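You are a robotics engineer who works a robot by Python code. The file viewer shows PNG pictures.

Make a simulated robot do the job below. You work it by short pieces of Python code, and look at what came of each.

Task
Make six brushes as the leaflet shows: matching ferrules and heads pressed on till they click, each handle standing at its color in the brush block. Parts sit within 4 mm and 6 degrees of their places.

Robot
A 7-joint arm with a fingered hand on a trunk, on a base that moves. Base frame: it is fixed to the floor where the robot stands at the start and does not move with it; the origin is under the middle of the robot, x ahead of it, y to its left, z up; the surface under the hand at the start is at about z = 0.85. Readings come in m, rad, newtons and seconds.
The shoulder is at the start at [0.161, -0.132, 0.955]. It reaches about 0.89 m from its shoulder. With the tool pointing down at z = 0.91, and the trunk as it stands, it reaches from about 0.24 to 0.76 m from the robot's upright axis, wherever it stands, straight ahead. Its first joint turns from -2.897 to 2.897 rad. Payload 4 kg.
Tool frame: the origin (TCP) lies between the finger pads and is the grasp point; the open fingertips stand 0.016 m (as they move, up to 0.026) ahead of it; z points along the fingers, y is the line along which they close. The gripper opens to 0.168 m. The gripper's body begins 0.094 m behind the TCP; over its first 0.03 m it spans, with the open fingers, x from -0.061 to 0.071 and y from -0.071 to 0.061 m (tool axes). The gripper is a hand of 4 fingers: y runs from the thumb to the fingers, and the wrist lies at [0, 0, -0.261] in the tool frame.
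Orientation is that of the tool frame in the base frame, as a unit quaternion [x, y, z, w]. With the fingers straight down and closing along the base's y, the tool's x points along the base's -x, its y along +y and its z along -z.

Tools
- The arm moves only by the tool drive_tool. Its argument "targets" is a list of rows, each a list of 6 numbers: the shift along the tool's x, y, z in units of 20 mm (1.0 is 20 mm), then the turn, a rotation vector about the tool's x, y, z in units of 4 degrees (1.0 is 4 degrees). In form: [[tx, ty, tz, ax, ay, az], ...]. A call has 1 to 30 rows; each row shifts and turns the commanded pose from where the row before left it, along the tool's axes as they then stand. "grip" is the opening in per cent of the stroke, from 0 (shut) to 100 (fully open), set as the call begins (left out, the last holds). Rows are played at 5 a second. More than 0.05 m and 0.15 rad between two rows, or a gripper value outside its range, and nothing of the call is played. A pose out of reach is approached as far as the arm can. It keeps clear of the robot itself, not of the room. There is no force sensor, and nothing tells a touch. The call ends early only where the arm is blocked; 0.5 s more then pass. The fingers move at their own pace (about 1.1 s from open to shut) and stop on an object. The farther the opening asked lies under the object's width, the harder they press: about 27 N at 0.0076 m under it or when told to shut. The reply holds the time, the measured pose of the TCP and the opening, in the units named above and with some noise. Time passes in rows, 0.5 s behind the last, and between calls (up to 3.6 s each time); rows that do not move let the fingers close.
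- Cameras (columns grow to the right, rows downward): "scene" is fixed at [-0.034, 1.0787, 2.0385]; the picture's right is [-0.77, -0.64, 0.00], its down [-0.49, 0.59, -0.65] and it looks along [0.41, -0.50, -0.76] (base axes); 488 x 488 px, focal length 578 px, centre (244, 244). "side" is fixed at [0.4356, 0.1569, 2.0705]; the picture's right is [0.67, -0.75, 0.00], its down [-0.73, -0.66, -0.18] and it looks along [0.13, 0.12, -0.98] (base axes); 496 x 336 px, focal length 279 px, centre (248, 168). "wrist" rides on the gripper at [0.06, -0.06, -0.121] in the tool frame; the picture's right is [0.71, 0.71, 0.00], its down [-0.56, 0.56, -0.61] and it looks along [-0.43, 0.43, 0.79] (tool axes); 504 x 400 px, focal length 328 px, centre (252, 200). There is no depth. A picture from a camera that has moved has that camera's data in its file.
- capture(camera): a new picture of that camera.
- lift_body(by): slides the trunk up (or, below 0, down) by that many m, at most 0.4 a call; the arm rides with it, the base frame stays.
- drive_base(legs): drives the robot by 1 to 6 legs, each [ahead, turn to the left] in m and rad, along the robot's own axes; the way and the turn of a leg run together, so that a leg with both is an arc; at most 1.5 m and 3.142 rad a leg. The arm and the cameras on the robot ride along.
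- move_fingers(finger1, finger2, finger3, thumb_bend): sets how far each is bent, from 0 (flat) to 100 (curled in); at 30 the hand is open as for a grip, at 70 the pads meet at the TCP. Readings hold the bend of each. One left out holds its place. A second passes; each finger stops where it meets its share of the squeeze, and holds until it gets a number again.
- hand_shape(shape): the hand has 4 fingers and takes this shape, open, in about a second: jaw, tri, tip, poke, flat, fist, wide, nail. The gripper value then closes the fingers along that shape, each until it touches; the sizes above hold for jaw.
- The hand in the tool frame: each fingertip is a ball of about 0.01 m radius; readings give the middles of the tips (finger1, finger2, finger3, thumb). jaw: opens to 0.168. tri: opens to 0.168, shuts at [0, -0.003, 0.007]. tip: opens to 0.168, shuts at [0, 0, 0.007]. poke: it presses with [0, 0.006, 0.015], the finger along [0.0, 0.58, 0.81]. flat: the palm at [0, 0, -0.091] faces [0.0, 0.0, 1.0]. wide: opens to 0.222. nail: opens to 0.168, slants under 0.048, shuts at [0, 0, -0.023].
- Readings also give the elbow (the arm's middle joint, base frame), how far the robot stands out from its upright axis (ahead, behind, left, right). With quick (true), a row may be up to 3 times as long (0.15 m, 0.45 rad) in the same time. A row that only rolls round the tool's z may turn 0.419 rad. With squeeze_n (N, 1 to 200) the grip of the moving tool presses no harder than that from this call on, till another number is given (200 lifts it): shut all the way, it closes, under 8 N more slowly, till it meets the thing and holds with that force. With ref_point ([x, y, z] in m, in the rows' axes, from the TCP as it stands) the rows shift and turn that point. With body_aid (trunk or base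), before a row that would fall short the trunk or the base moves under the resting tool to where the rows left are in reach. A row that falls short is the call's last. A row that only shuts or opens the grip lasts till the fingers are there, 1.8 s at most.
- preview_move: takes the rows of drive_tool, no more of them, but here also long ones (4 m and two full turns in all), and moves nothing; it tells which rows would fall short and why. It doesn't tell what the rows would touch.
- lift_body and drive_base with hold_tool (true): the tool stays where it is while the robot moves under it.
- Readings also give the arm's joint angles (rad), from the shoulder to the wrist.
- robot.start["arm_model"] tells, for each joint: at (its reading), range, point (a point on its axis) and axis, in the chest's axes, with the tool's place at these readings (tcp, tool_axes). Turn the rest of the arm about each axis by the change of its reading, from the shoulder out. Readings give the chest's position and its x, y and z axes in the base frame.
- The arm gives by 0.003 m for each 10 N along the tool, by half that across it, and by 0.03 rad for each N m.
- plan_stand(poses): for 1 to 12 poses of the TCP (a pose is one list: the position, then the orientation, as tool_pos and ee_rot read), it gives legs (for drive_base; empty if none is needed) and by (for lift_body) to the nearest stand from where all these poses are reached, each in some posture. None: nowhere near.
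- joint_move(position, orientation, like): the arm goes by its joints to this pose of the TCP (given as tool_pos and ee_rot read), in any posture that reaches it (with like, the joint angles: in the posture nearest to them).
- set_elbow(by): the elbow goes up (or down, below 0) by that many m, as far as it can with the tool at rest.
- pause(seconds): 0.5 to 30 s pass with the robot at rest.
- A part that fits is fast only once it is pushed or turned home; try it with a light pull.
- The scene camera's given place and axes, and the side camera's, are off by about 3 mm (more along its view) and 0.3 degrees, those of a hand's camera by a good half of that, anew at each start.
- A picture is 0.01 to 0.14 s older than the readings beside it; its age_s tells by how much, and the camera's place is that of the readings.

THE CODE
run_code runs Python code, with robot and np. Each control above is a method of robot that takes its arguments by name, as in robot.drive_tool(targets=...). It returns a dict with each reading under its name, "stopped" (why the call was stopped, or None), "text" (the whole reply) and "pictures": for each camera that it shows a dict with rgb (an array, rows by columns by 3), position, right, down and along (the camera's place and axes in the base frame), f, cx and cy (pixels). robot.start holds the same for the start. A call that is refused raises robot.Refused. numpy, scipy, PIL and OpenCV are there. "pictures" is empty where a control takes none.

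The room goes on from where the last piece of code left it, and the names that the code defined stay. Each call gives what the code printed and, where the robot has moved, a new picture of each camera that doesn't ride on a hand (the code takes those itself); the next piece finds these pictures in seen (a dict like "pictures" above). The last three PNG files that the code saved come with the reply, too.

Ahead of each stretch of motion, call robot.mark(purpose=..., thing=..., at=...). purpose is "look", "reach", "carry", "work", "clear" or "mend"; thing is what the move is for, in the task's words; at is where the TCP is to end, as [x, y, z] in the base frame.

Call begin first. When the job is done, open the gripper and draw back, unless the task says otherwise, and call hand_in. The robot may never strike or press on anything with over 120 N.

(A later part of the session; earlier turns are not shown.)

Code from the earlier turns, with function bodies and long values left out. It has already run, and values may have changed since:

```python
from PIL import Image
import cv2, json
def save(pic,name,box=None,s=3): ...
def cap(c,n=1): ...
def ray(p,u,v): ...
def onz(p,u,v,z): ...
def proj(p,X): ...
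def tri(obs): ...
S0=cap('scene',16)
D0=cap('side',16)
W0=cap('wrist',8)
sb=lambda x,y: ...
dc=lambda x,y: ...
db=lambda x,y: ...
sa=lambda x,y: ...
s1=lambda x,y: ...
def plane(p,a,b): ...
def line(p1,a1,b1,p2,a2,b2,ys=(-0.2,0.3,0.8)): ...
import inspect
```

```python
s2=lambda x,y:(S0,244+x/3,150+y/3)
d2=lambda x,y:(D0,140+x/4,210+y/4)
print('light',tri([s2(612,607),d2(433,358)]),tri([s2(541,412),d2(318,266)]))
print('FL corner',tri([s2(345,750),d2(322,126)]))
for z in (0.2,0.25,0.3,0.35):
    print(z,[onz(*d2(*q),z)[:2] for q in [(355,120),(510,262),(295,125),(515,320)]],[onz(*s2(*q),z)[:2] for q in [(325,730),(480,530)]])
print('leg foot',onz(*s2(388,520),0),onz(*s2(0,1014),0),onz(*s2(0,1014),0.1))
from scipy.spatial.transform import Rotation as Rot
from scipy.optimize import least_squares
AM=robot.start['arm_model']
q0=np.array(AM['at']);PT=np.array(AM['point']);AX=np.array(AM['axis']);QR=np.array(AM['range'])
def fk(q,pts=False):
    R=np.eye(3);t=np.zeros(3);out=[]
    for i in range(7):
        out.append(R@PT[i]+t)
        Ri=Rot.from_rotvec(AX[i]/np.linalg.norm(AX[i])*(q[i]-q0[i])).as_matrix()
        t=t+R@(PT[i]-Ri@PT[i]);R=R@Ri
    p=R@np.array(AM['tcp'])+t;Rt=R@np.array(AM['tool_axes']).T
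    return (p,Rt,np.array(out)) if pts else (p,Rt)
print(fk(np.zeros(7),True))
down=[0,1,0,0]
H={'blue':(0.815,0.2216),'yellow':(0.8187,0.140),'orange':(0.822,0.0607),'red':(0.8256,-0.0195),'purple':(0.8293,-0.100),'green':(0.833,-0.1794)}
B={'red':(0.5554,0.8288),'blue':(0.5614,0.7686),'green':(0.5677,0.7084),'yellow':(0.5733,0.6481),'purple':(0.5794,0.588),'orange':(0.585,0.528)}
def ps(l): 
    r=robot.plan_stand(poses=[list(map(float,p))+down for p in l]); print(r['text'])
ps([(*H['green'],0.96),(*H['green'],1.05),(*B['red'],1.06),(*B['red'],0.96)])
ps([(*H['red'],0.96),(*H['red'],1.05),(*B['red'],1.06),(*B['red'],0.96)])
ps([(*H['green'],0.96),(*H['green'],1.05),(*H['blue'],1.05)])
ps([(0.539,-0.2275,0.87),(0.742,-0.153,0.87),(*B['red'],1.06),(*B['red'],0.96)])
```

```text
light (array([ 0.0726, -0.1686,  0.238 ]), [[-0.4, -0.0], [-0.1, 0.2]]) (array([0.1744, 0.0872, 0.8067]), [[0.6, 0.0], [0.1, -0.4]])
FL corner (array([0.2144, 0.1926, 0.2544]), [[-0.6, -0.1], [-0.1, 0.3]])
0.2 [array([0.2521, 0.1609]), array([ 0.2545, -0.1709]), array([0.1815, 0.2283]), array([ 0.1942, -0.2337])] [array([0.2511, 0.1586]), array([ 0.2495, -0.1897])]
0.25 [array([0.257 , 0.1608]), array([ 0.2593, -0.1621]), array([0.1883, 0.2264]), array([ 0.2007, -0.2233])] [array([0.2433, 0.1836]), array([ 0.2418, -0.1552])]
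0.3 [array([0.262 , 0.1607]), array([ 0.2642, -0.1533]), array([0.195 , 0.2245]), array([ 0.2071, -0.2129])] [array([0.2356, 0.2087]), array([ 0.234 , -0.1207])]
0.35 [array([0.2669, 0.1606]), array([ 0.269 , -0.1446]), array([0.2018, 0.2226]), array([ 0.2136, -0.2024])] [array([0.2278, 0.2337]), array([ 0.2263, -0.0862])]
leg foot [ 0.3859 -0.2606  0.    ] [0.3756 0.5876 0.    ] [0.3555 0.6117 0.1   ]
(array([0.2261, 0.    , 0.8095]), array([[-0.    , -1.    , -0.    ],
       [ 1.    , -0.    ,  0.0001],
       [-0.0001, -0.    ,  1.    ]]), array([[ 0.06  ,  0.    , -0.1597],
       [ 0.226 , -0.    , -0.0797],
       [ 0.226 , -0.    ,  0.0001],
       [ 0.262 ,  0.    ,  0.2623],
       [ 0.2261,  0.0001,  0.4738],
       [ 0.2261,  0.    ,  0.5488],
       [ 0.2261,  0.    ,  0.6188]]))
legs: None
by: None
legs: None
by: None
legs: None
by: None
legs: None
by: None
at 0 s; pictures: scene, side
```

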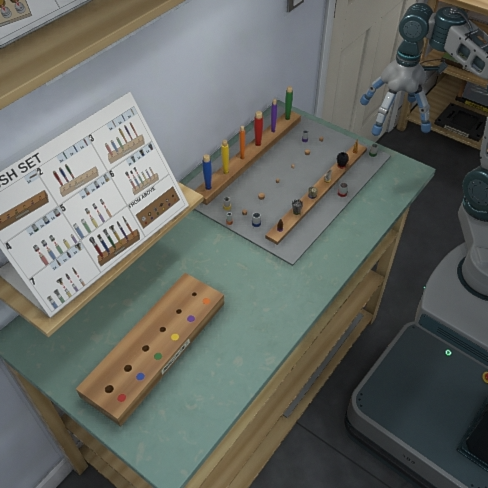

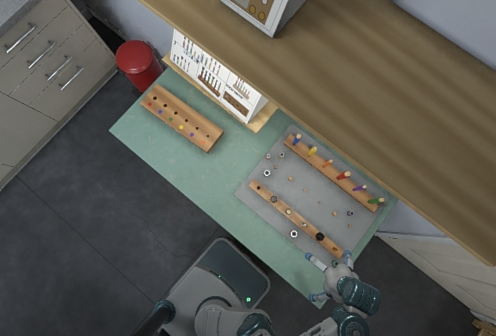

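```python
rs=[robot.capture(camera='wrist') for i in range(6)]
print(rs[0].keys())
for r in rs:
    p=r['pictures']['wrist'];print(p['position'],p['right'],p['along'],p['age_s'])
print(robot.preview_move(targets=[[-15,0,5,0,0,0]])['text'])
print(robot.preview_move(targets=[[-13,0,5,0,0,0]]))
ps([(*B['red'],1.06),(0.539,-0.2275,0.87)])
ps([(*H['red'],0.97)])
save(S0,'a.png',(180,0,380,180),5)
save(D0,'b.png',(340,150,496,290),6)
print('chest',[onz(*d2(*q),0.80)[:2] for q in [(222,228),(118,330),(420,385)]])
```

```text
dict_keys(['stopped', 'text', 'taken', 'pictures'])
[ 0.418  -0.2386  1.1924] [-0.7074  0.7068  0.0005] [ 0.4336  0.4346 -0.7894] 0.032
[ 0.418  -0.2386  1.1924] [-0.7074  0.7068  0.0005] [ 0.4336  0.4346 -0.7894] 0.032
[ 0.418  -0.2386  1.1924] [-0.7074  0.7068  0.0005] [ 0.4336  0.4346 -0.7894] 0.032
[ 0.418  -0.2386  1.1924] [-0.7074  0.7068  0.0005] [ 0.4336  0.4346 -0.7894] 0.032
[ 0.418  -0.2386  1.1924] [-0.7074  0.7068  0.0005] [ 0.4336  0.4346 -0.7894] 0.032
[ 0.418  -0.2386  1.1924] [-0.7074  0.7068  0.0005] [ 0.4336  0.4346 -0.7894] 0.032
would fall short: row 1 (row 1: the arm can't take that pose from this posture; short by 0.073 m and 0.0 rad; no clear posture reaches the last pose from here; it does with the base 0.1 m ahead and 0.0 to the left; it does with the tool turned by [0.0, -0.262, 0.0] rad about the base axes; with body_aid the robot looks for a place from which the rows are in reach)
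fingertips at the last pose, as now bent (base frame): [[0.686, -0.179, 0.964], [0.779, -0.086, 0.964], [0.872, -0.179, 0.964], [0.779, -0.272, 0.964]]
{'stopped': None, 'text': "would fall short: row 1 (row 1: the arm can't take that pose from this posture; short by 0.024 m and 0.0 rad; no clear posture reaches the last pose from here; it does with the base 0.1 m ahead and 0.0 to the left; it does with the tool turned by [0.0, -0.262, 0.0] rad about the base axes; with body_aid the robot looks for a place from which the rows are in reach)\nfingertips at the last pose, as now bent (base frame): [[0.646, -0.179, 0.964], [0.739, -0.086, 0.964], [0.832, -0.179, 0.964], [0.739, -0.272, 0.964]]", 'would fall short': "row 1 (row 1: the arm can't take that pose from this posture; short by 0.024 m and 0.0 rad; no clear posture reaches the last pose from here; it does with the base 0.1 m ahead and 0.0 to the left; it does with the tool turned by [0.0, -0.262, 0.0] rad about the base axes; with body_aid the robot looks for a place from which the rows are in reach)", 'fingertips at the last pose, as now bent (base frame)': [[0.646, -0.179, 0.964], [0.739, -0.086, 0.964], [0.832, -0.179, 0.964], [0.739, -0.272, 0.964]], 'pictures': {}}
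legs: None
by: None
legs: [[0.0, -0.785], [0.8485, 0.0], [0.0, 2.356]]
by: 0.0
chest [array([0.1309, 0.1905]), array([-0.0184,  0.2015]), array([ 0.1556, -0.0758])]
at 0 s; pictures: scene, side, a.png, b.png
```

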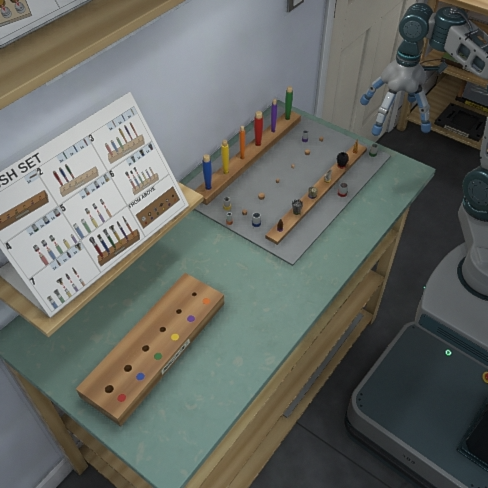

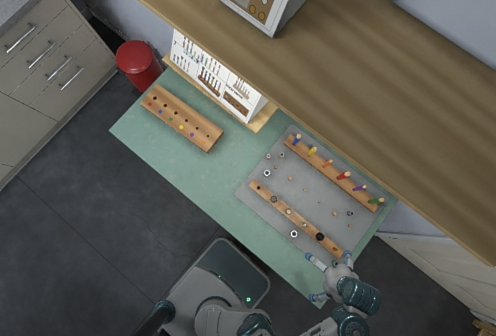

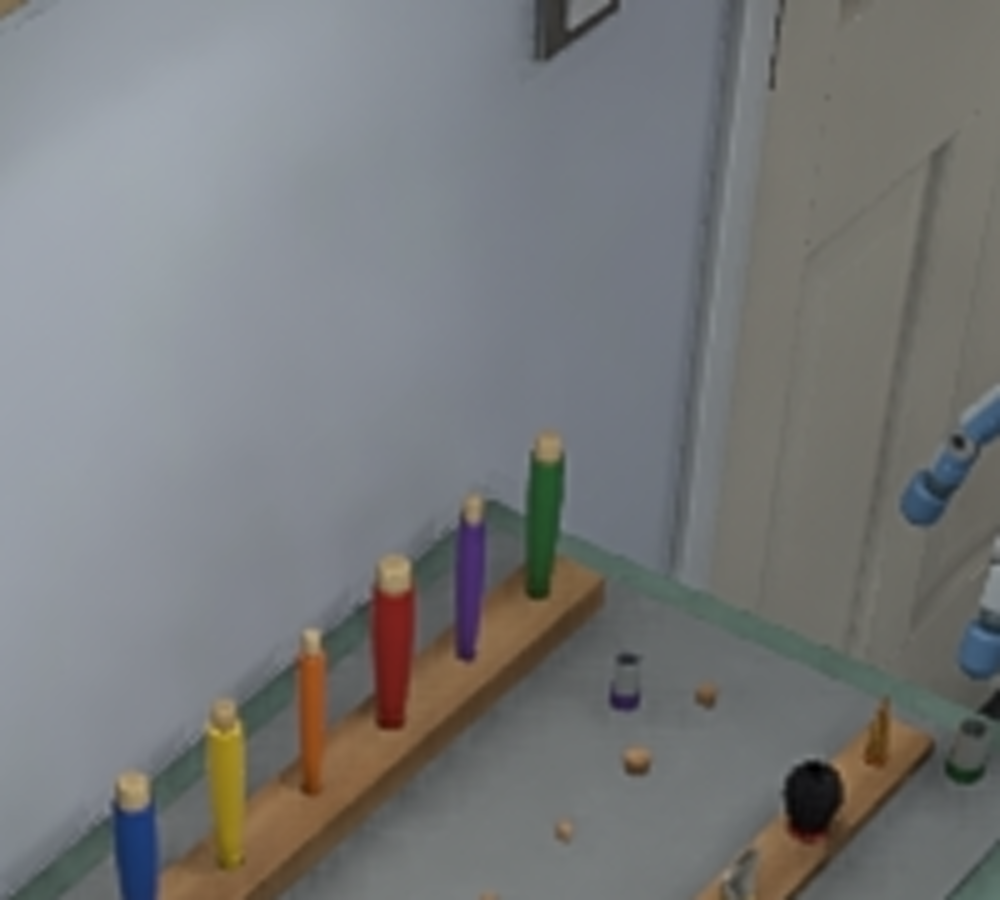

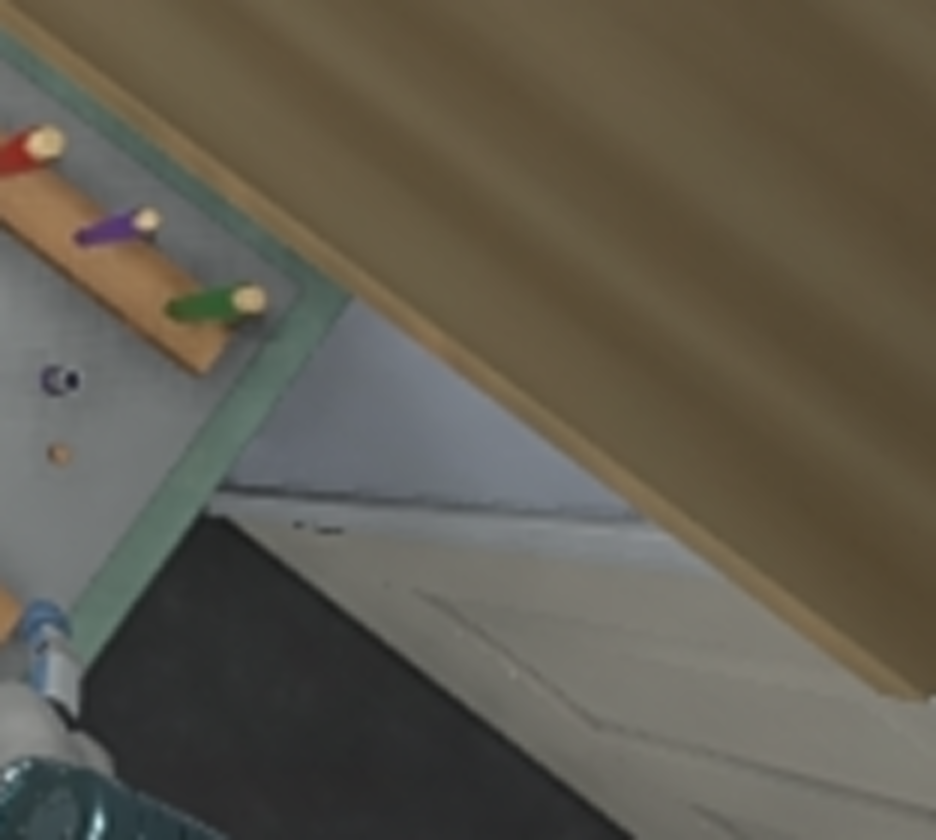

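```python
from scipy.spatial.transform import Slerp
from scipy.interpolate import CubicSpline, PchipInterpolator
a_=np.array([-0.4341,0.4341,0.7894]);a_/=np.linalg.norm(a_);r_=np.array([1,1,0])/2**.5
RC=np.stack([r_,np.cross(a_,r_),a_],1); TC=np.array([0.0603,-0.0603,-0.121])
def camR(p):
    M=np.stack([p['right'],p['down'],p['along']],1);U,_,V=np.linalg.svd(M);return U@V
def toolpose(p):
    R=camR(p)@RC.T;return np.array(p['position'])-R@TC,R
def ori(phi,alpha=0,roll=0):
    f,a=np.radians([phi,alpha])
    z=np.array([np.sin(a)*np.cos(f),np.sin(a)*np.sin(f),-np.cos(a)]);y=np.array([-np.sin(f),np.cos(f),0])
    return np.stack([np.cross(y,z),y,z],1)@Rot.from_euler('z',roll,degrees=True).as_matrix()
CMD={'p':np.array([0.4787,-0.1789,1.0702]),'R':ori(0)}
LOG=[]
def rows_from(poses):
    p,R=CMD['p'],CMD['R'];rows=[]
    for q,Q in poses:
        rows.append([float(x) for x in list(R.T@(q-p)/0.02)+list(Rot.from_matrix(R.T@Q).as_rotvec()/np.radians(4))]);p,R=q,Q
    return rows
def path(wps,v=0.04,w=0.11,rr=0.04,ease=True,nmin=1,vend=None):
    """rounded polyline through waypoints [(p,R)], eased in and out"""
    P=[CMD['p']]+[np.asarray(x[0],float) for x in wps];Rs=[CMD['R']]
    for x in wps: Rs.append(Rs[-1] if x[1] is None else x[1])
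    L=np.array([max(np.linalg.norm(P[i+1]-P[i]),Rot.from_matrix(Rs[i].T@Rs[i+1]).magnitude()*v/w,1e-6) for i in range(len(wps))])
    s=np.r_[0,np.cumsum(L)];P=np.array(P);sl=Slerp(s,Rot.from_matrix(np.array(Rs)))
    lin=lambda t:np.array([np.interp(t,s,P[:,k]) for k in range(3)])
    def pos(t):
        for i in range(1,len(s)-1):
            r=min(rr,L[i-1]/2,L[i]/2)
            if abs(t-s[i])<r:
                u=(t-s[i]+r)/(2*r);return (1-u)**2*lin(s[i]-r)+2*u*(1-u)*P[i]+u*u*lin(s[i]+r)
        return lin(t)
    T=s[-1]
    for n in range(nmin,200):
        k=np.arange(n)+.5
        st=np.minimum(np.minimum(k/2.5,(n-k)/3.0),1) if ease else np.ones(n)
        if st.sum()*v>=T*0.999:break
    ts=np.minimum(np.cumsum(st)/st.sum()*T,T)
    return [(pos(t),sl([t]).as_matrix()[0]) for t in ts]
def show(r):
    print('t',r.get('clock'),'pos',r.get('tool_pos'),'w',r.get('width'),'bend',r.get('bend'),'stopped',r.get('stopped'),'q',r.get('joint angles'),'trunk',r.get('trunk travel left (down, up)'))
def play(poses,check=True,**kw):
    global last
    while poses:
        ch,poses=poses[:30],poses[30:]
        rows=rows_from(ch)
        if check:
            t=robot.preview_move(targets=rows)
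            if 'row ' in str(t.get('would fall short')): print('NOT RUN',t['text']);raise RuntimeError('reach')
        last=robot.drive_tool(targets=rows,**kw);CMD['p'],CMD['R']=ch[-1]
        show(last);LOG.append((dict(CMD),last))
        if last['stopped']: print(last['text']);raise RuntimeError('stopped')
    return last
def look(n=6):
    p=cap('wrist',n);t,R=toolpose(p);p['t']=t;p['R']=R
    print('tool',t,'err mm',(t-CMD['p'])*1e3,'rot err deg',np.degrees(Rot.from_matrix(R@CMD['R'].T).as_rotvec()));return p
def bright(p,g=0.6):
    im=p['rgbf'] if isinstance(p,dict) else p
    return (255*np.clip(im/200,0,1)**g).astype(np.uint8)
W0['t'],W0['R']=toolpose(W0);print(W0['t'],W0['R'])
Rg=ori(-13,28);G=np.array([*H['green'],0.958]);pre=G-Rg[:,2]*0.085
robot.mark(purpose='reach',thing='green handle',at=pre.tolist())
r=robot.lift_body(by=0.07);print(r['text']);CMD['p']=CMD['p']+[0,0,0.07]
W1=look()
print(robot.preview_move(targets=[[0,0,0,0,0,0]])['text'])
print(robot.preview_move(targets=rows_from([(pre,Rg),(G,Rg),(G+[0,0,0.04],Rg)]))['text'])
save(bright(W1),'a.png',None,2)
```

```text
[ 0.4782 -0.1782  1.0714] [[-1.     -0.0005 -0.0003]
 [-0.0005  1.      0.0003]
 [ 0.0003  0.0003 -1.    ]]
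clock: 1.4
tool_pos: [0.4777, -0.1796, 1.1422]
ee_rot: [0.001, 1.0, 0.0, 0.0]
width: 0.1679
shape: jaw
bend: [30.0, 30.0, 30.0, 30.0]
fingertips: [[0.0938, -0.0004, 0.0078], [0.0008, 0.0932, 0.0074], [-0.0927, 0.0001, 0.0068], [0.0005, -0.0934, 0.0064]]
joint angles: [0.925, -0.668, 0.03, 1.541, -0.508, 1.573, -1.319]
elbow: [0.2002, -0.1462, 1.3669]
trunk travel left (down, up): [-0.588, 0.002]
robot x, y, heading: [0.0019, -0.0034, 0.002]
stands out: [0.584, 0.255, 0.267, 0.284]
chest position: [-0.0, -0.0008, 1.1052]
chest axes: [[1.0, 0.0, 0.0002], [0.0, 1.0, 0.0004], [-0.0002, -0.0004, 1.0]]
tool [ 0.479  -0.1789  1.1436] err mm [0.2793 0.0467 3.4134] rot err deg [-0.0848 -0.0024  0.0246]
every row is in reach
fingertips at the last pose, as now bent (base frame): [[0.386, -0.179, 1.134], [0.479, -0.086, 1.134], [0.572, -0.179, 1.134], [0.479, -0.272, 1.134]]
every row is in reach
fingertips at the last pose, as now bent (base frame): [[0.756, -0.162, 0.949], [0.857, -0.09, 0.993], [0.916, -0.199, 1.036], [0.815, -0.271, 0.993]]
at 1 s; pictures: scene, side, a.png
```

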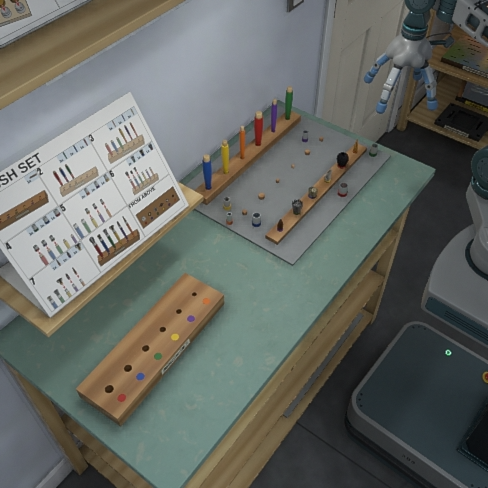

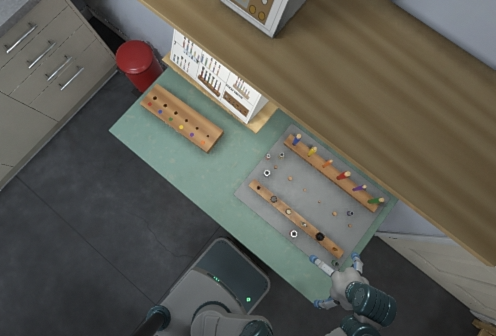

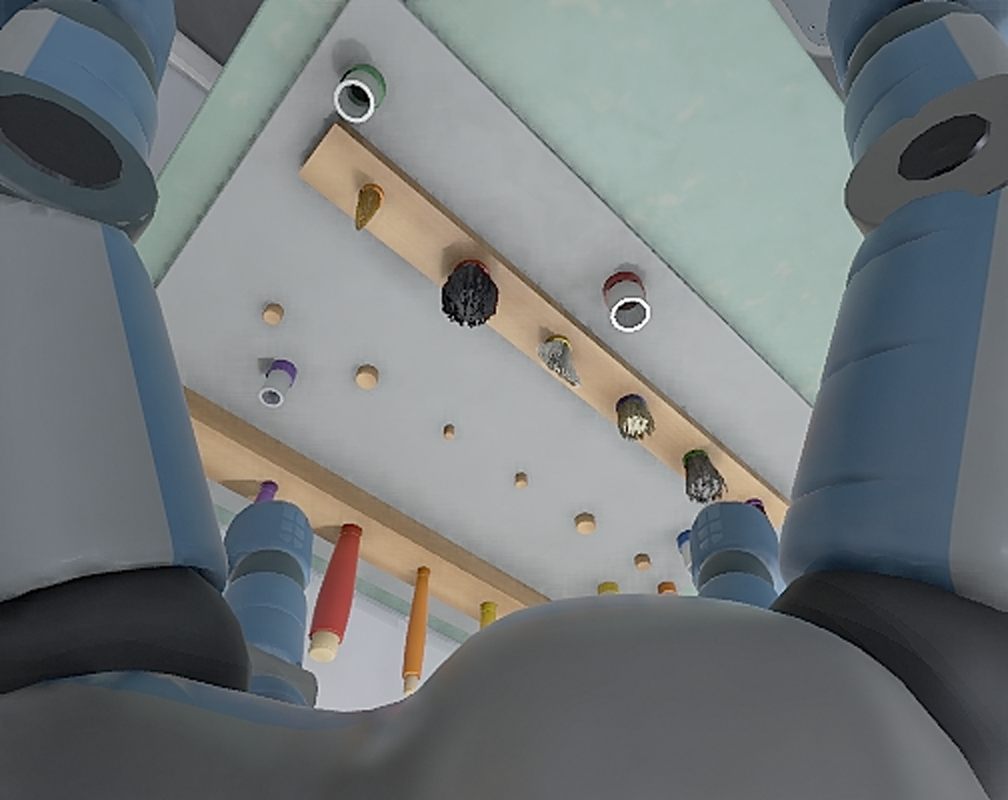

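```python
CMD['p'][2]=1.141
S1=cap('scene',6);D1=cap('side',6)
play(path([(pre+[-0.05,0,0.05],Rg),(pre,Rg)]),grip=30)
W2=look();S2=cap('scene',6);D2=cap('side',6)
print(last['fingertips'],last['chest position'],last['chest axes'])
save(bright(W2),'a.png',None,2)
save(S2,'b.png',(230,0,400,170),6)
```

```text
t 4.7 pos [0.7952, -0.1696, 1.0334] w 0.0497 bend [58.0, 58.0, 58.0, 58.0] stopped None q [0.66, -0.595, 0.705, 1.054, 0.122, 0.894, -1.522] trunk [-0.588, 0.002]
tool [ 0.7944 -0.17    1.0337] err mm [0.2483 0.4593 0.6745] rot err deg [-0.0348 -0.1768 -0.0547]
[[0.0337, 0.0003, 0.0059], [0.0001, 0.0337, 0.0076], [-0.0335, -0.0002, 0.007], [-0.0002, -0.034, 0.0065]] [0.0003, -0.0004, 1.1051] [[1.0, 0.0, -0.0001], [0.0, 1.0, 0.0], [0.0001, 0.0, 1.0]]
at 5 s; pictures: scene, side, a.png, b.png
```

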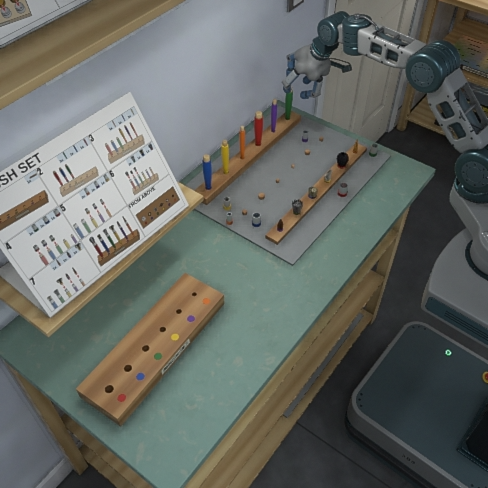

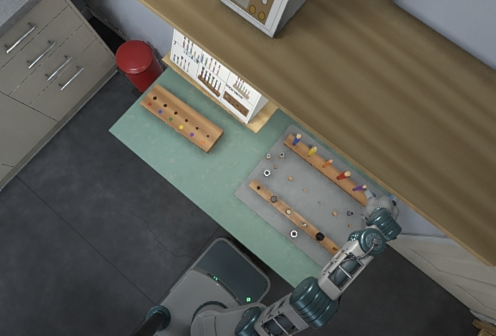

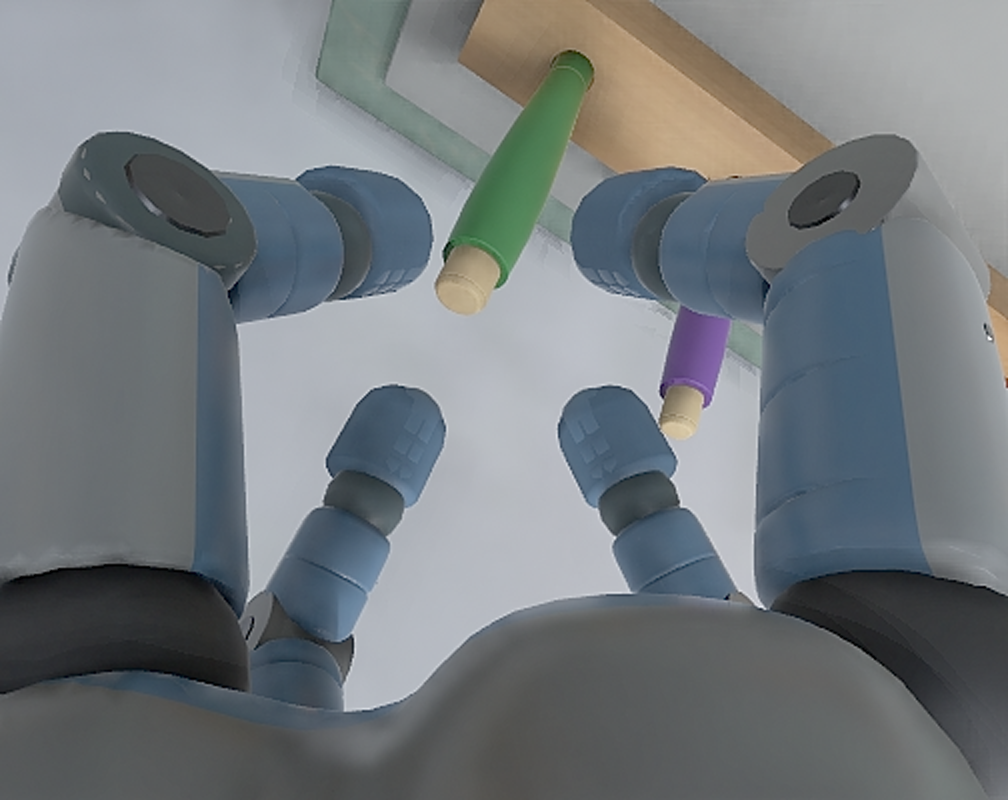

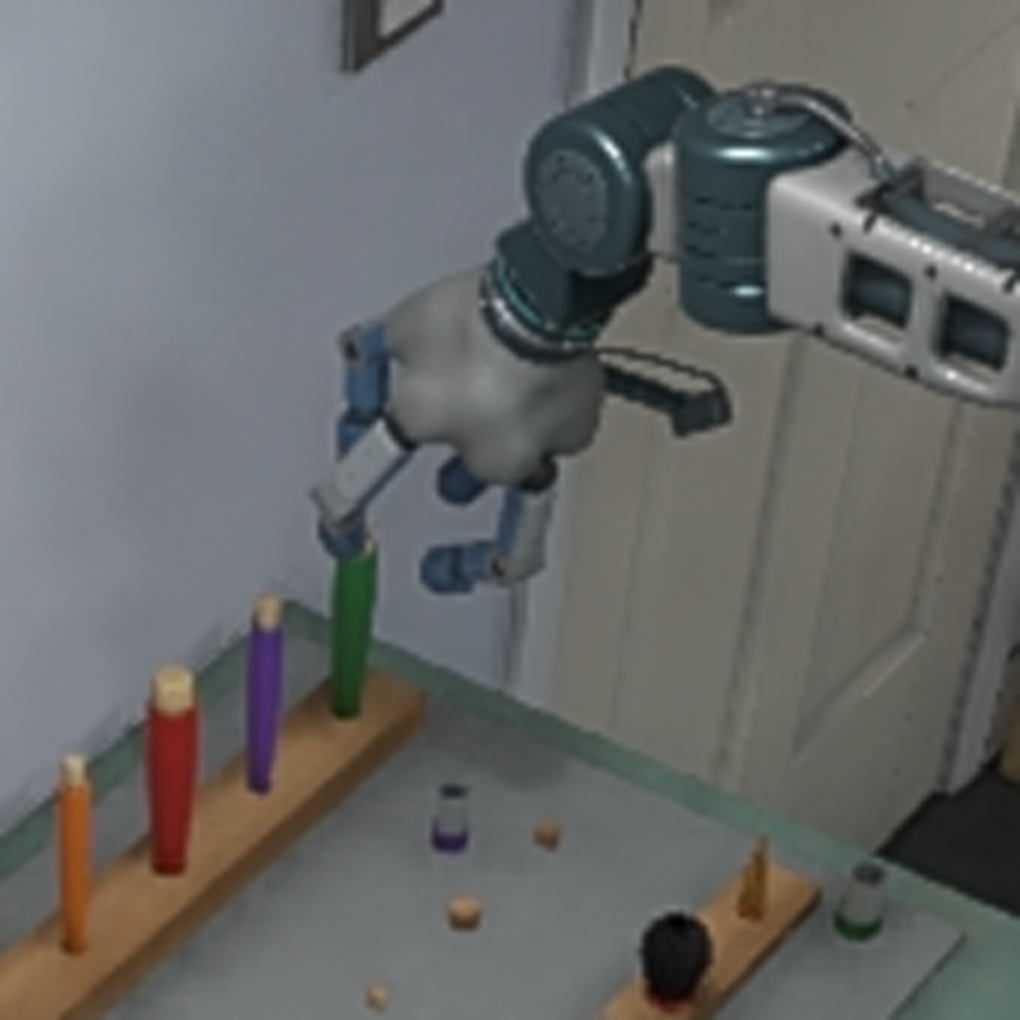

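```python
def canvas(p,box=None,s=3,g=0.6):
    im=bright(p,g) if g else p['rgb']
    if box is None: box=(0,0,im.shape[1],im.shape[0])
    box=[int(b) for b in box]
    pad=300;im=cv2.copyMakeBorder(im,pad,pad,pad,pad,cv2.BORDER_CONSTANT)
    c=cv2.resize(np.ascontiguousarray(im[box[1]+pad:box[3]+pad,box[0]+pad:box[2]+pad]),None,fx=s,fy=s,interpolation=cv2.INTER_CUBIC)
    return {'im':c,'box':box,'s':s,'p':p}
def dpts(c,X,col=(255,0,0),closed=True,dots=False):
    uv=(proj(c['p'],np.atleast_2d(X))-c['box'][:2])*c['s']-0.5
    q=np.round(uv*16).astype(np.int32)
    if dots or len(q)==1:
        for a in q: cv2.circle(c['im'],tuple(int(x) for x in a),20,col,-1,cv2.LINE_AA,4)
    else: cv2.polylines(c['im'],[q],closed,col,1,cv2.LINE_AA,4)
def ring(C,r,n=(0,0,1),k=48):
    n=np.array(n,float);n/=np.linalg.norm(n);a=np.cross(n,[1,0,0] if abs(n[0])<.9 else [0,1,0]);a/=np.linalg.norm(a);b=np.cross(n,a)
    t=np.linspace(0,2*np.pi,k,endpoint=False)[:,None];return np.array(C)+r*(np.cos(t)*a+np.sin(t)*b)
def ball(c,C,r,col=(255,255,0)):
    dpts(c,ring(C,r,np.array(C)-c['p']['position']),col);dpts(c,C,col)
def out(c,name):
    if isinstance(c,list):
        h=max(x['im'].shape[0] for x in c);im=np.hstack([np.pad(x['im'],((0,h-x['im'].shape[0]),(0,4),(0,0))) for x in c])
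    else: im=c['im']
    Image.fromarray(im).save(name)
c=canvas(W2,(130,0,380,260),4)
for d in [(1,0),(0,1),(-1,0),(0,-1)]: ball(c,W2['t']+W2['R']@[d[0]*.0338,d[1]*.0338,.007],0.01)
for k in('green','purple'):
    dpts(c,ring((*H[k],0.988),0.006));dpts(c,ring((*H[k],0.872),0.008))
out(c,'a.png')
out(canvas(W1,(110,20,400,340),4),'b.png')
```

```text
at 5 s; pictures: a.png, b.png
```

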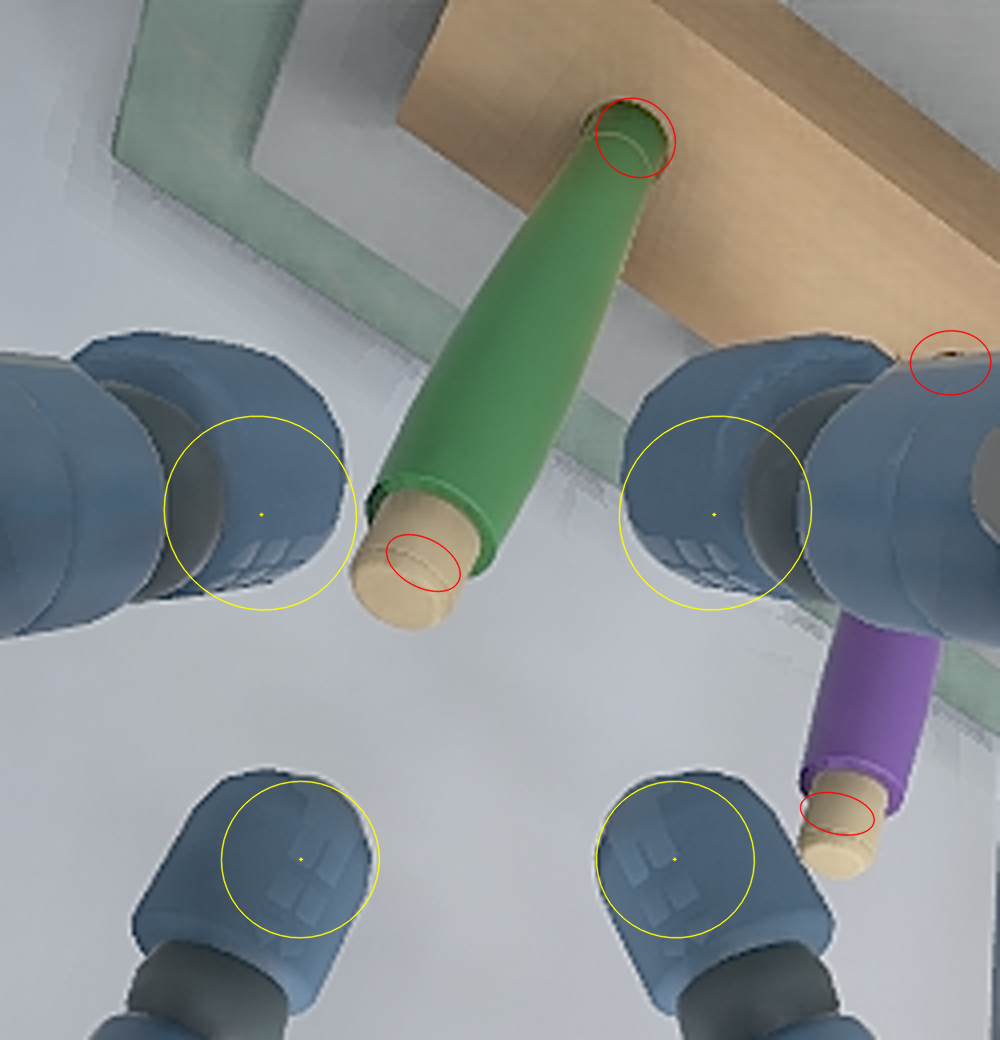

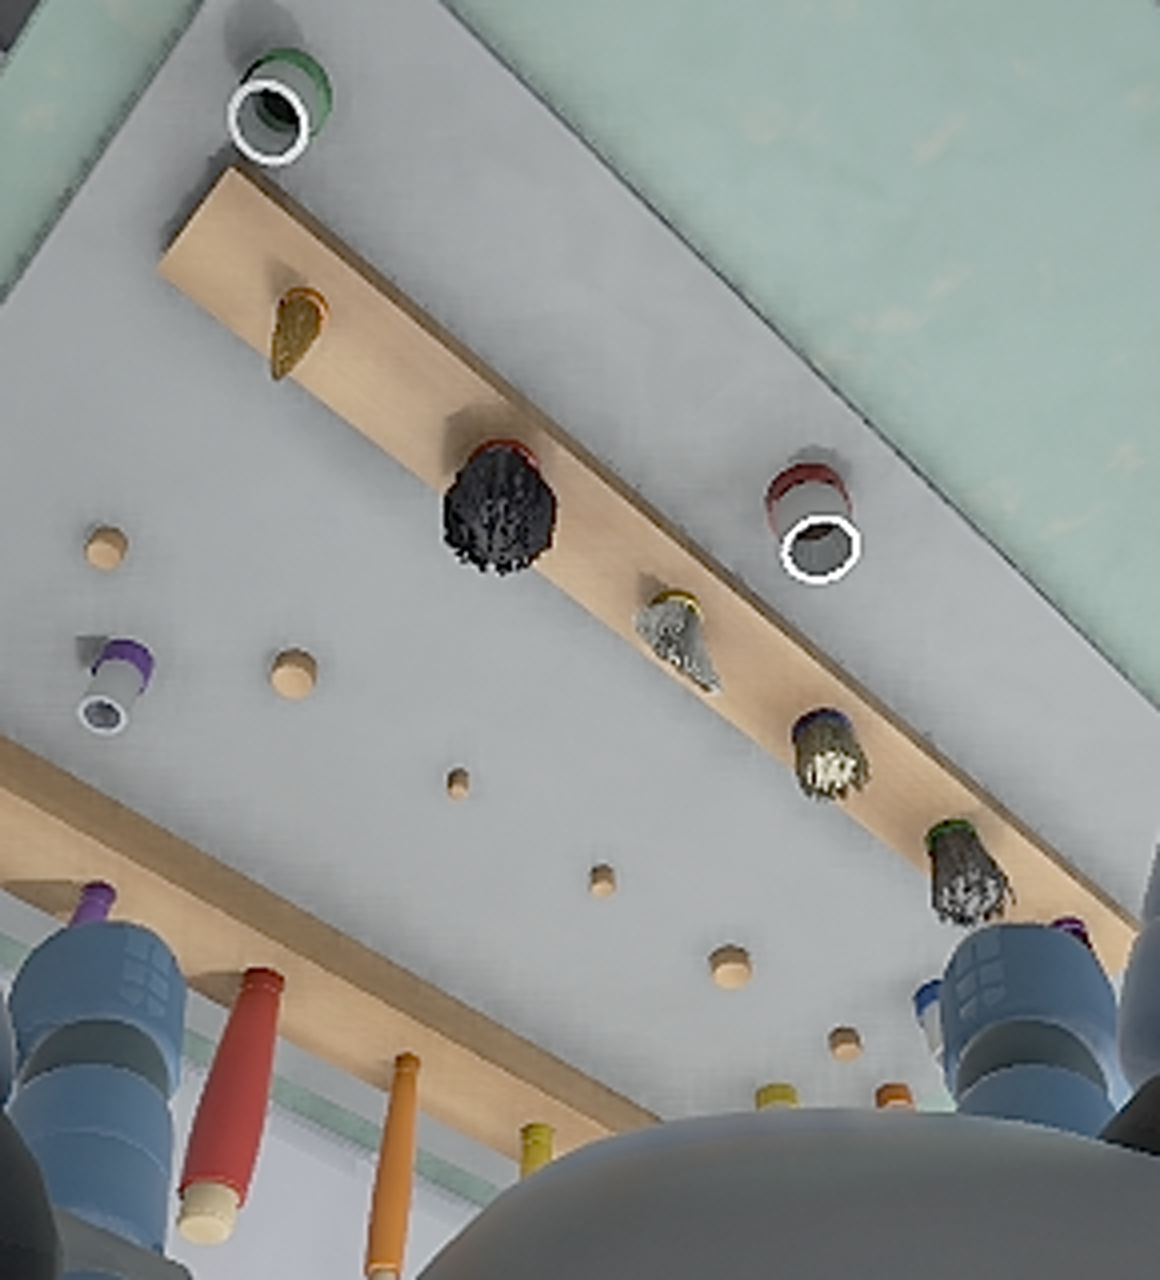

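```python
OBS=[]  # (camera key, landmark, u, v, sigma)
CAM={'S':S0,'D':D0,'W0':W0,'W1':W1,'W2':W2}
def add(k,box,s,d,sig=0.4):
    for n,(x,y) in d.items(): OBS.append((k,n,box[0]+x/s,box[1]+y/s,sig))
add('S',(180,70),5,dict(Fgreen=(973,378),Fred=(819,575),Fpurple=(628,309),pA=(706,343),pB=(637,405),pC=(564,477),pD=(487,549),pE=(407,625),pF=(323,707),r1=(932,392),Tred=(395,216),Tgreen=(548,91),Tpurple=(474,152),Kgreen=(538,240),tc=(493,150),
   Tblue=(133,434),Tyellow=(224,357),Torange=(313,286),Fblue=(383,724),Fyellow=(234,644),Forange=(247,719)))
add('D',(225,110),6,dict(Fgreen=(665,920),Fred=(414,743),Fpurple=(760,620),pA=(750,693),pB=(657,622),pC=(566,552),pD=(479,479),pE=(392,410),pF=(304,342),r1=(683,890),Tred=(737,383),Tgreen=(939,539),Tpurple=(838,461),Kgreen=(865,548),
   Tblue=(444,157),Tyellow=(540,234),Torange=(637,306),Fblue=(252,377),Fyellow=(341,268),Forange=(260,275)),0.3)
add('W0',(90,20),4,dict(Fgreen=(289,203),Fred=(938,677),Fpurple=(118,852),pA=(119,672),pB=(338,806),pC=(524,921),pD=(685,1020),r1=(252,248),r2=(168,362)))
add('W1',(110,20),4,dict(Fgreen=(269,122),Fred=(821,549),Fpurple=(103,714),pA=(105,553),pB=(294,680),pC=(458,789),pD=(602,886),pE=(731,973),pF=(845,1049),r1=(233,166),r2=(158,266),Tred=(205,1229)))
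add('W2',(130,0),4,dict(Tgreen=(398,597),Tpurple=(835,861),Kgreen=(627,139),tc=(112,153)),0.7)
cols=['red','blue','green','yellow','purple','orange']
add('S',(65,260),6,{'B'+c:q for c,q in zip(cols,[(265,773),(378,648),(484,529),(587,416),(683,308),(776,205)])},0.25)
add('D',(130,20),7,{'B'+c:q for c,q in zip(cols,[(174,546),(247,598),(321,651),(395,704),(470,758),(545,812)])},0.25)
HE=np.zeros(6)
TOOLOBS=[]  # (tool-frame point, u or None, v or None, sigma)
def mkcam(p,pos,R):
    q=dict(p);q.update(position=pos,right=R[:,0],down=R[:,1],along=R[:,2]);return q
def wcam(p,he=None,d=np.zeros(6)):
    he=HE if he is None else he
    Rt=Rot.from_rotvec(d[3:]).as_matrix()@p['R'];t=p['t']+d[:3]
    q=mkcam(p,t+Rt@(TC+he[:3]),Rt@RC@Rot.from_rotvec(he[3:]).as_matrix());q['tt']=t;q['RR']=Rt;return q
SAME=[['B'+c for c in cols],['T'+c for c in cols],['p'+c for c in 'ABCDEF'],['r1','r2']]
def ba(verbose=True):
    global HE,FIT,LM
    ks=list(CAM);ns=sorted({o[1] for o in OBS});ns=[n for n in ns if sum(o[1]==n for o in OBS)>1]
    X0=[tri([(CAM[o[0]],o[2],o[3]) for o in OBS if o[1]==n])[0] for n in ns]
    def unpack(x):
        he=x[:6];C={}
        for i,k in enumerate(ks):
            d=x[6+6*i:12+6*i];p=CAM[k]
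            C[k]=wcam(p,he,d) if k[0]=='W' else mkcam(p,np.array(p['position'])+d[:3],Rot.from_rotvec(d[3:]).as_matrix()@camR(p))
        return he,C,dict(zip(ns,x[6+6*len(ks):].reshape(-1,3)))
    def res(x):
        he,C,L=unpack(x);r=[he[:3]/0.0015,he[3:]/0.003]
        for i,k in enumerate(ks):
            d=x[6+6*i:12+6*i];r+=[d[:3]/0.0008,d[3:]/0.001] if k[0]=='W' else [d[:3]/0.003,d[3:]/0.005]
        for k,n,u,v,s in OBS:
            if n in L: r.append((proj(C[k],L[n])-[u,v])/s)
        tc=mkcam(W0,TC+he[:3],RC@Rot.from_rotvec(he[3:]).as_matrix())
        for X,u,v,s in TOOLOBS:
            q=proj(tc,X)
            if u is not None:r.append([(q[0]-u)/s])
            if v is not None:r.append([(q[1]-v)/s])
        for g in SAME:
            z=np.array([L[n][2] for n in g if n in L]);r.append((z-z.mean())/0.0003)
        return np.concatenate(r)
    x0=np.r_[np.zeros(6+6*len(ks)),np.ravel(X0)]
    s=least_squares(res,x0,x_scale=1e-3,loss='soft_l1',f_scale=2)
    HE,FIT,LM=unpack(s.x)
    if verbose:
        print('HE',HE[:3]*1e3,np.degrees(HE[3:]),'cost',s.cost,len(s.fun))
        for i,k in enumerate(ks): d=s.x[6+6*i:12+6*i];print(k,np.round(d[:3]*1e3,1),np.round(np.degrees(d[3:]),2))
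        for n in ns: print(n,LM[n],[(k,np.round(proj(FIT[k],LM[n])-[u,v],1).tolist()) for k,m,u,v,_ in OBS if m==n and np.abs(proj(FIT[k],LM[n])-[u,v]).max()>0.6])
# midpoints between the near and between the far fingertips
TOOLOBS+= [([.0169,-.0169,.007],130+(345+621)/8,None,0.5),([-.0169,.0169,.007],130+(371+597)/8,None,0.5)]
ba()
```

```text
HE [0.2955 0.3665 0.9757] [ 0.0341  0.0236 -0.0191] cost 17.07434496104809 214
S [ 0.8 -2.5  0.2] [-0.07 -0.26 -0.3 ]
D [-0.3 -0.2  3.4] [-0.13  0.15 -0.22]
W0 [ 0.2 -0.4  0.3] [-0.01 -0.01 -0.01]
W1 [-0.4  0.1 -0.4] [0.01 0.02 0.01]
W2 [ 0.2  0.5 -0.1] [-0.   -0.01  0.  ]
Bblue [0.5612 0.7625 0.8923] []
Bgreen [0.5671 0.7027 0.8923] []
Borange [0.5836 0.523  0.8923] []
Bpurple [0.5782 0.5829 0.8923] []
Bred [0.5557 0.8225 0.8923] []
Byellow [0.5723 0.6426 0.8923] []
Fblue [0.6314 0.2219 0.8941] []
Fgreen [ 0.5361 -0.2323  0.8921] [('D', [0.6, 0.5])]
Forange [0.6912 0.2661 0.8942] []
Fpurple [ 0.7364 -0.1541  0.8924] []
Fred [ 0.5132 -0.0277  0.8932] []
Fyellow [0.7346 0.226  0.8932] []
Kgreen [ 0.8258 -0.1814  0.8845] []
Tblue [0.8103 0.2177 1.    ] []
Tgreen [ 0.8259 -0.1808  1.    ] []
Torange [0.816  0.0582 1.    ] []
Tpurple [ 0.8229 -0.102   1.    ] []
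Tred [ 0.8199 -0.022   1.    ] []
Tyellow [0.813  0.1373 1.    ] []
pA [ 0.6972 -0.1868  0.8668] []
pB [ 0.6939 -0.1069  0.8669] []
pC [ 0.6907 -0.0274  0.8669] []
pD [0.6881 0.0521 0.8668] []
pE [0.685  0.1319 0.8668] []
pF [0.6816 0.2116 0.8667] []
r1 [ 0.56   -0.2321  0.8698] []
r2 [ 0.5992 -0.2307  0.8698] []
tc [ 0.9348 -0.2779  0.8532] []
at 5 s; pictures: none, as the robot has not moved
```

```python
c=canvas(dict(W2,**{k:FIT['W2'][k] for k in('position','right','down','along')}),(180,0,340,180),5)
g=LM['Tgreen']
dpts(c,ring(g,0.0065));dpts(c,ring(g-[0,0,0.016],0.0105));dpts(c,ring(LM['Kgreen'],0.009))
out(c,'b.png')
Cg=np.array([0.8259,-0.1810,0.970]);G=Cg-Rg[:,2]*0.007
robot.mark(purpose='reach',thing='green handle',at=G.tolist())
play(path([(G,Rg)],v=0.02),grip=25,squeeze_n=18)
W3=look();S3=cap('scene',6)
c=canvas(wcam(W3),(130,0,380,290),4)
dpts(c,ring(g,0.0065));dpts(c,ring(g-[0,0,0.016],0.0105));dpts(c,ring(LM['Kgreen'],0.009))
out(c,'a.png');print(last['fingertips'])
save(S3,'c.png',(240,30,360,150),8)
```

```text
t 6.4 pos [0.8236, -0.1817, 0.9765] w 0.0419 bend [60.0, 60.0, 59.0, 60.0] stopped None q [0.609, -0.508, 0.88, 0.951, 0.087, 0.82, -1.524] trunk [-0.588, 0.002]
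tool [ 0.8242 -0.1815  0.9772] err mm [ 1.5464 -1.2071  1.066 ] rot err deg [-0.0601 -0.1467 -0.0876]
[[0.0303, -0.0004, 0.0064], [0.0011, 0.0292, 0.007], [-0.0319, -0.0004, 0.0076], [-0.0002, -0.03, 0.0062]]
at 6 s; pictures: scene, side, b.png, a.png, c.png
```

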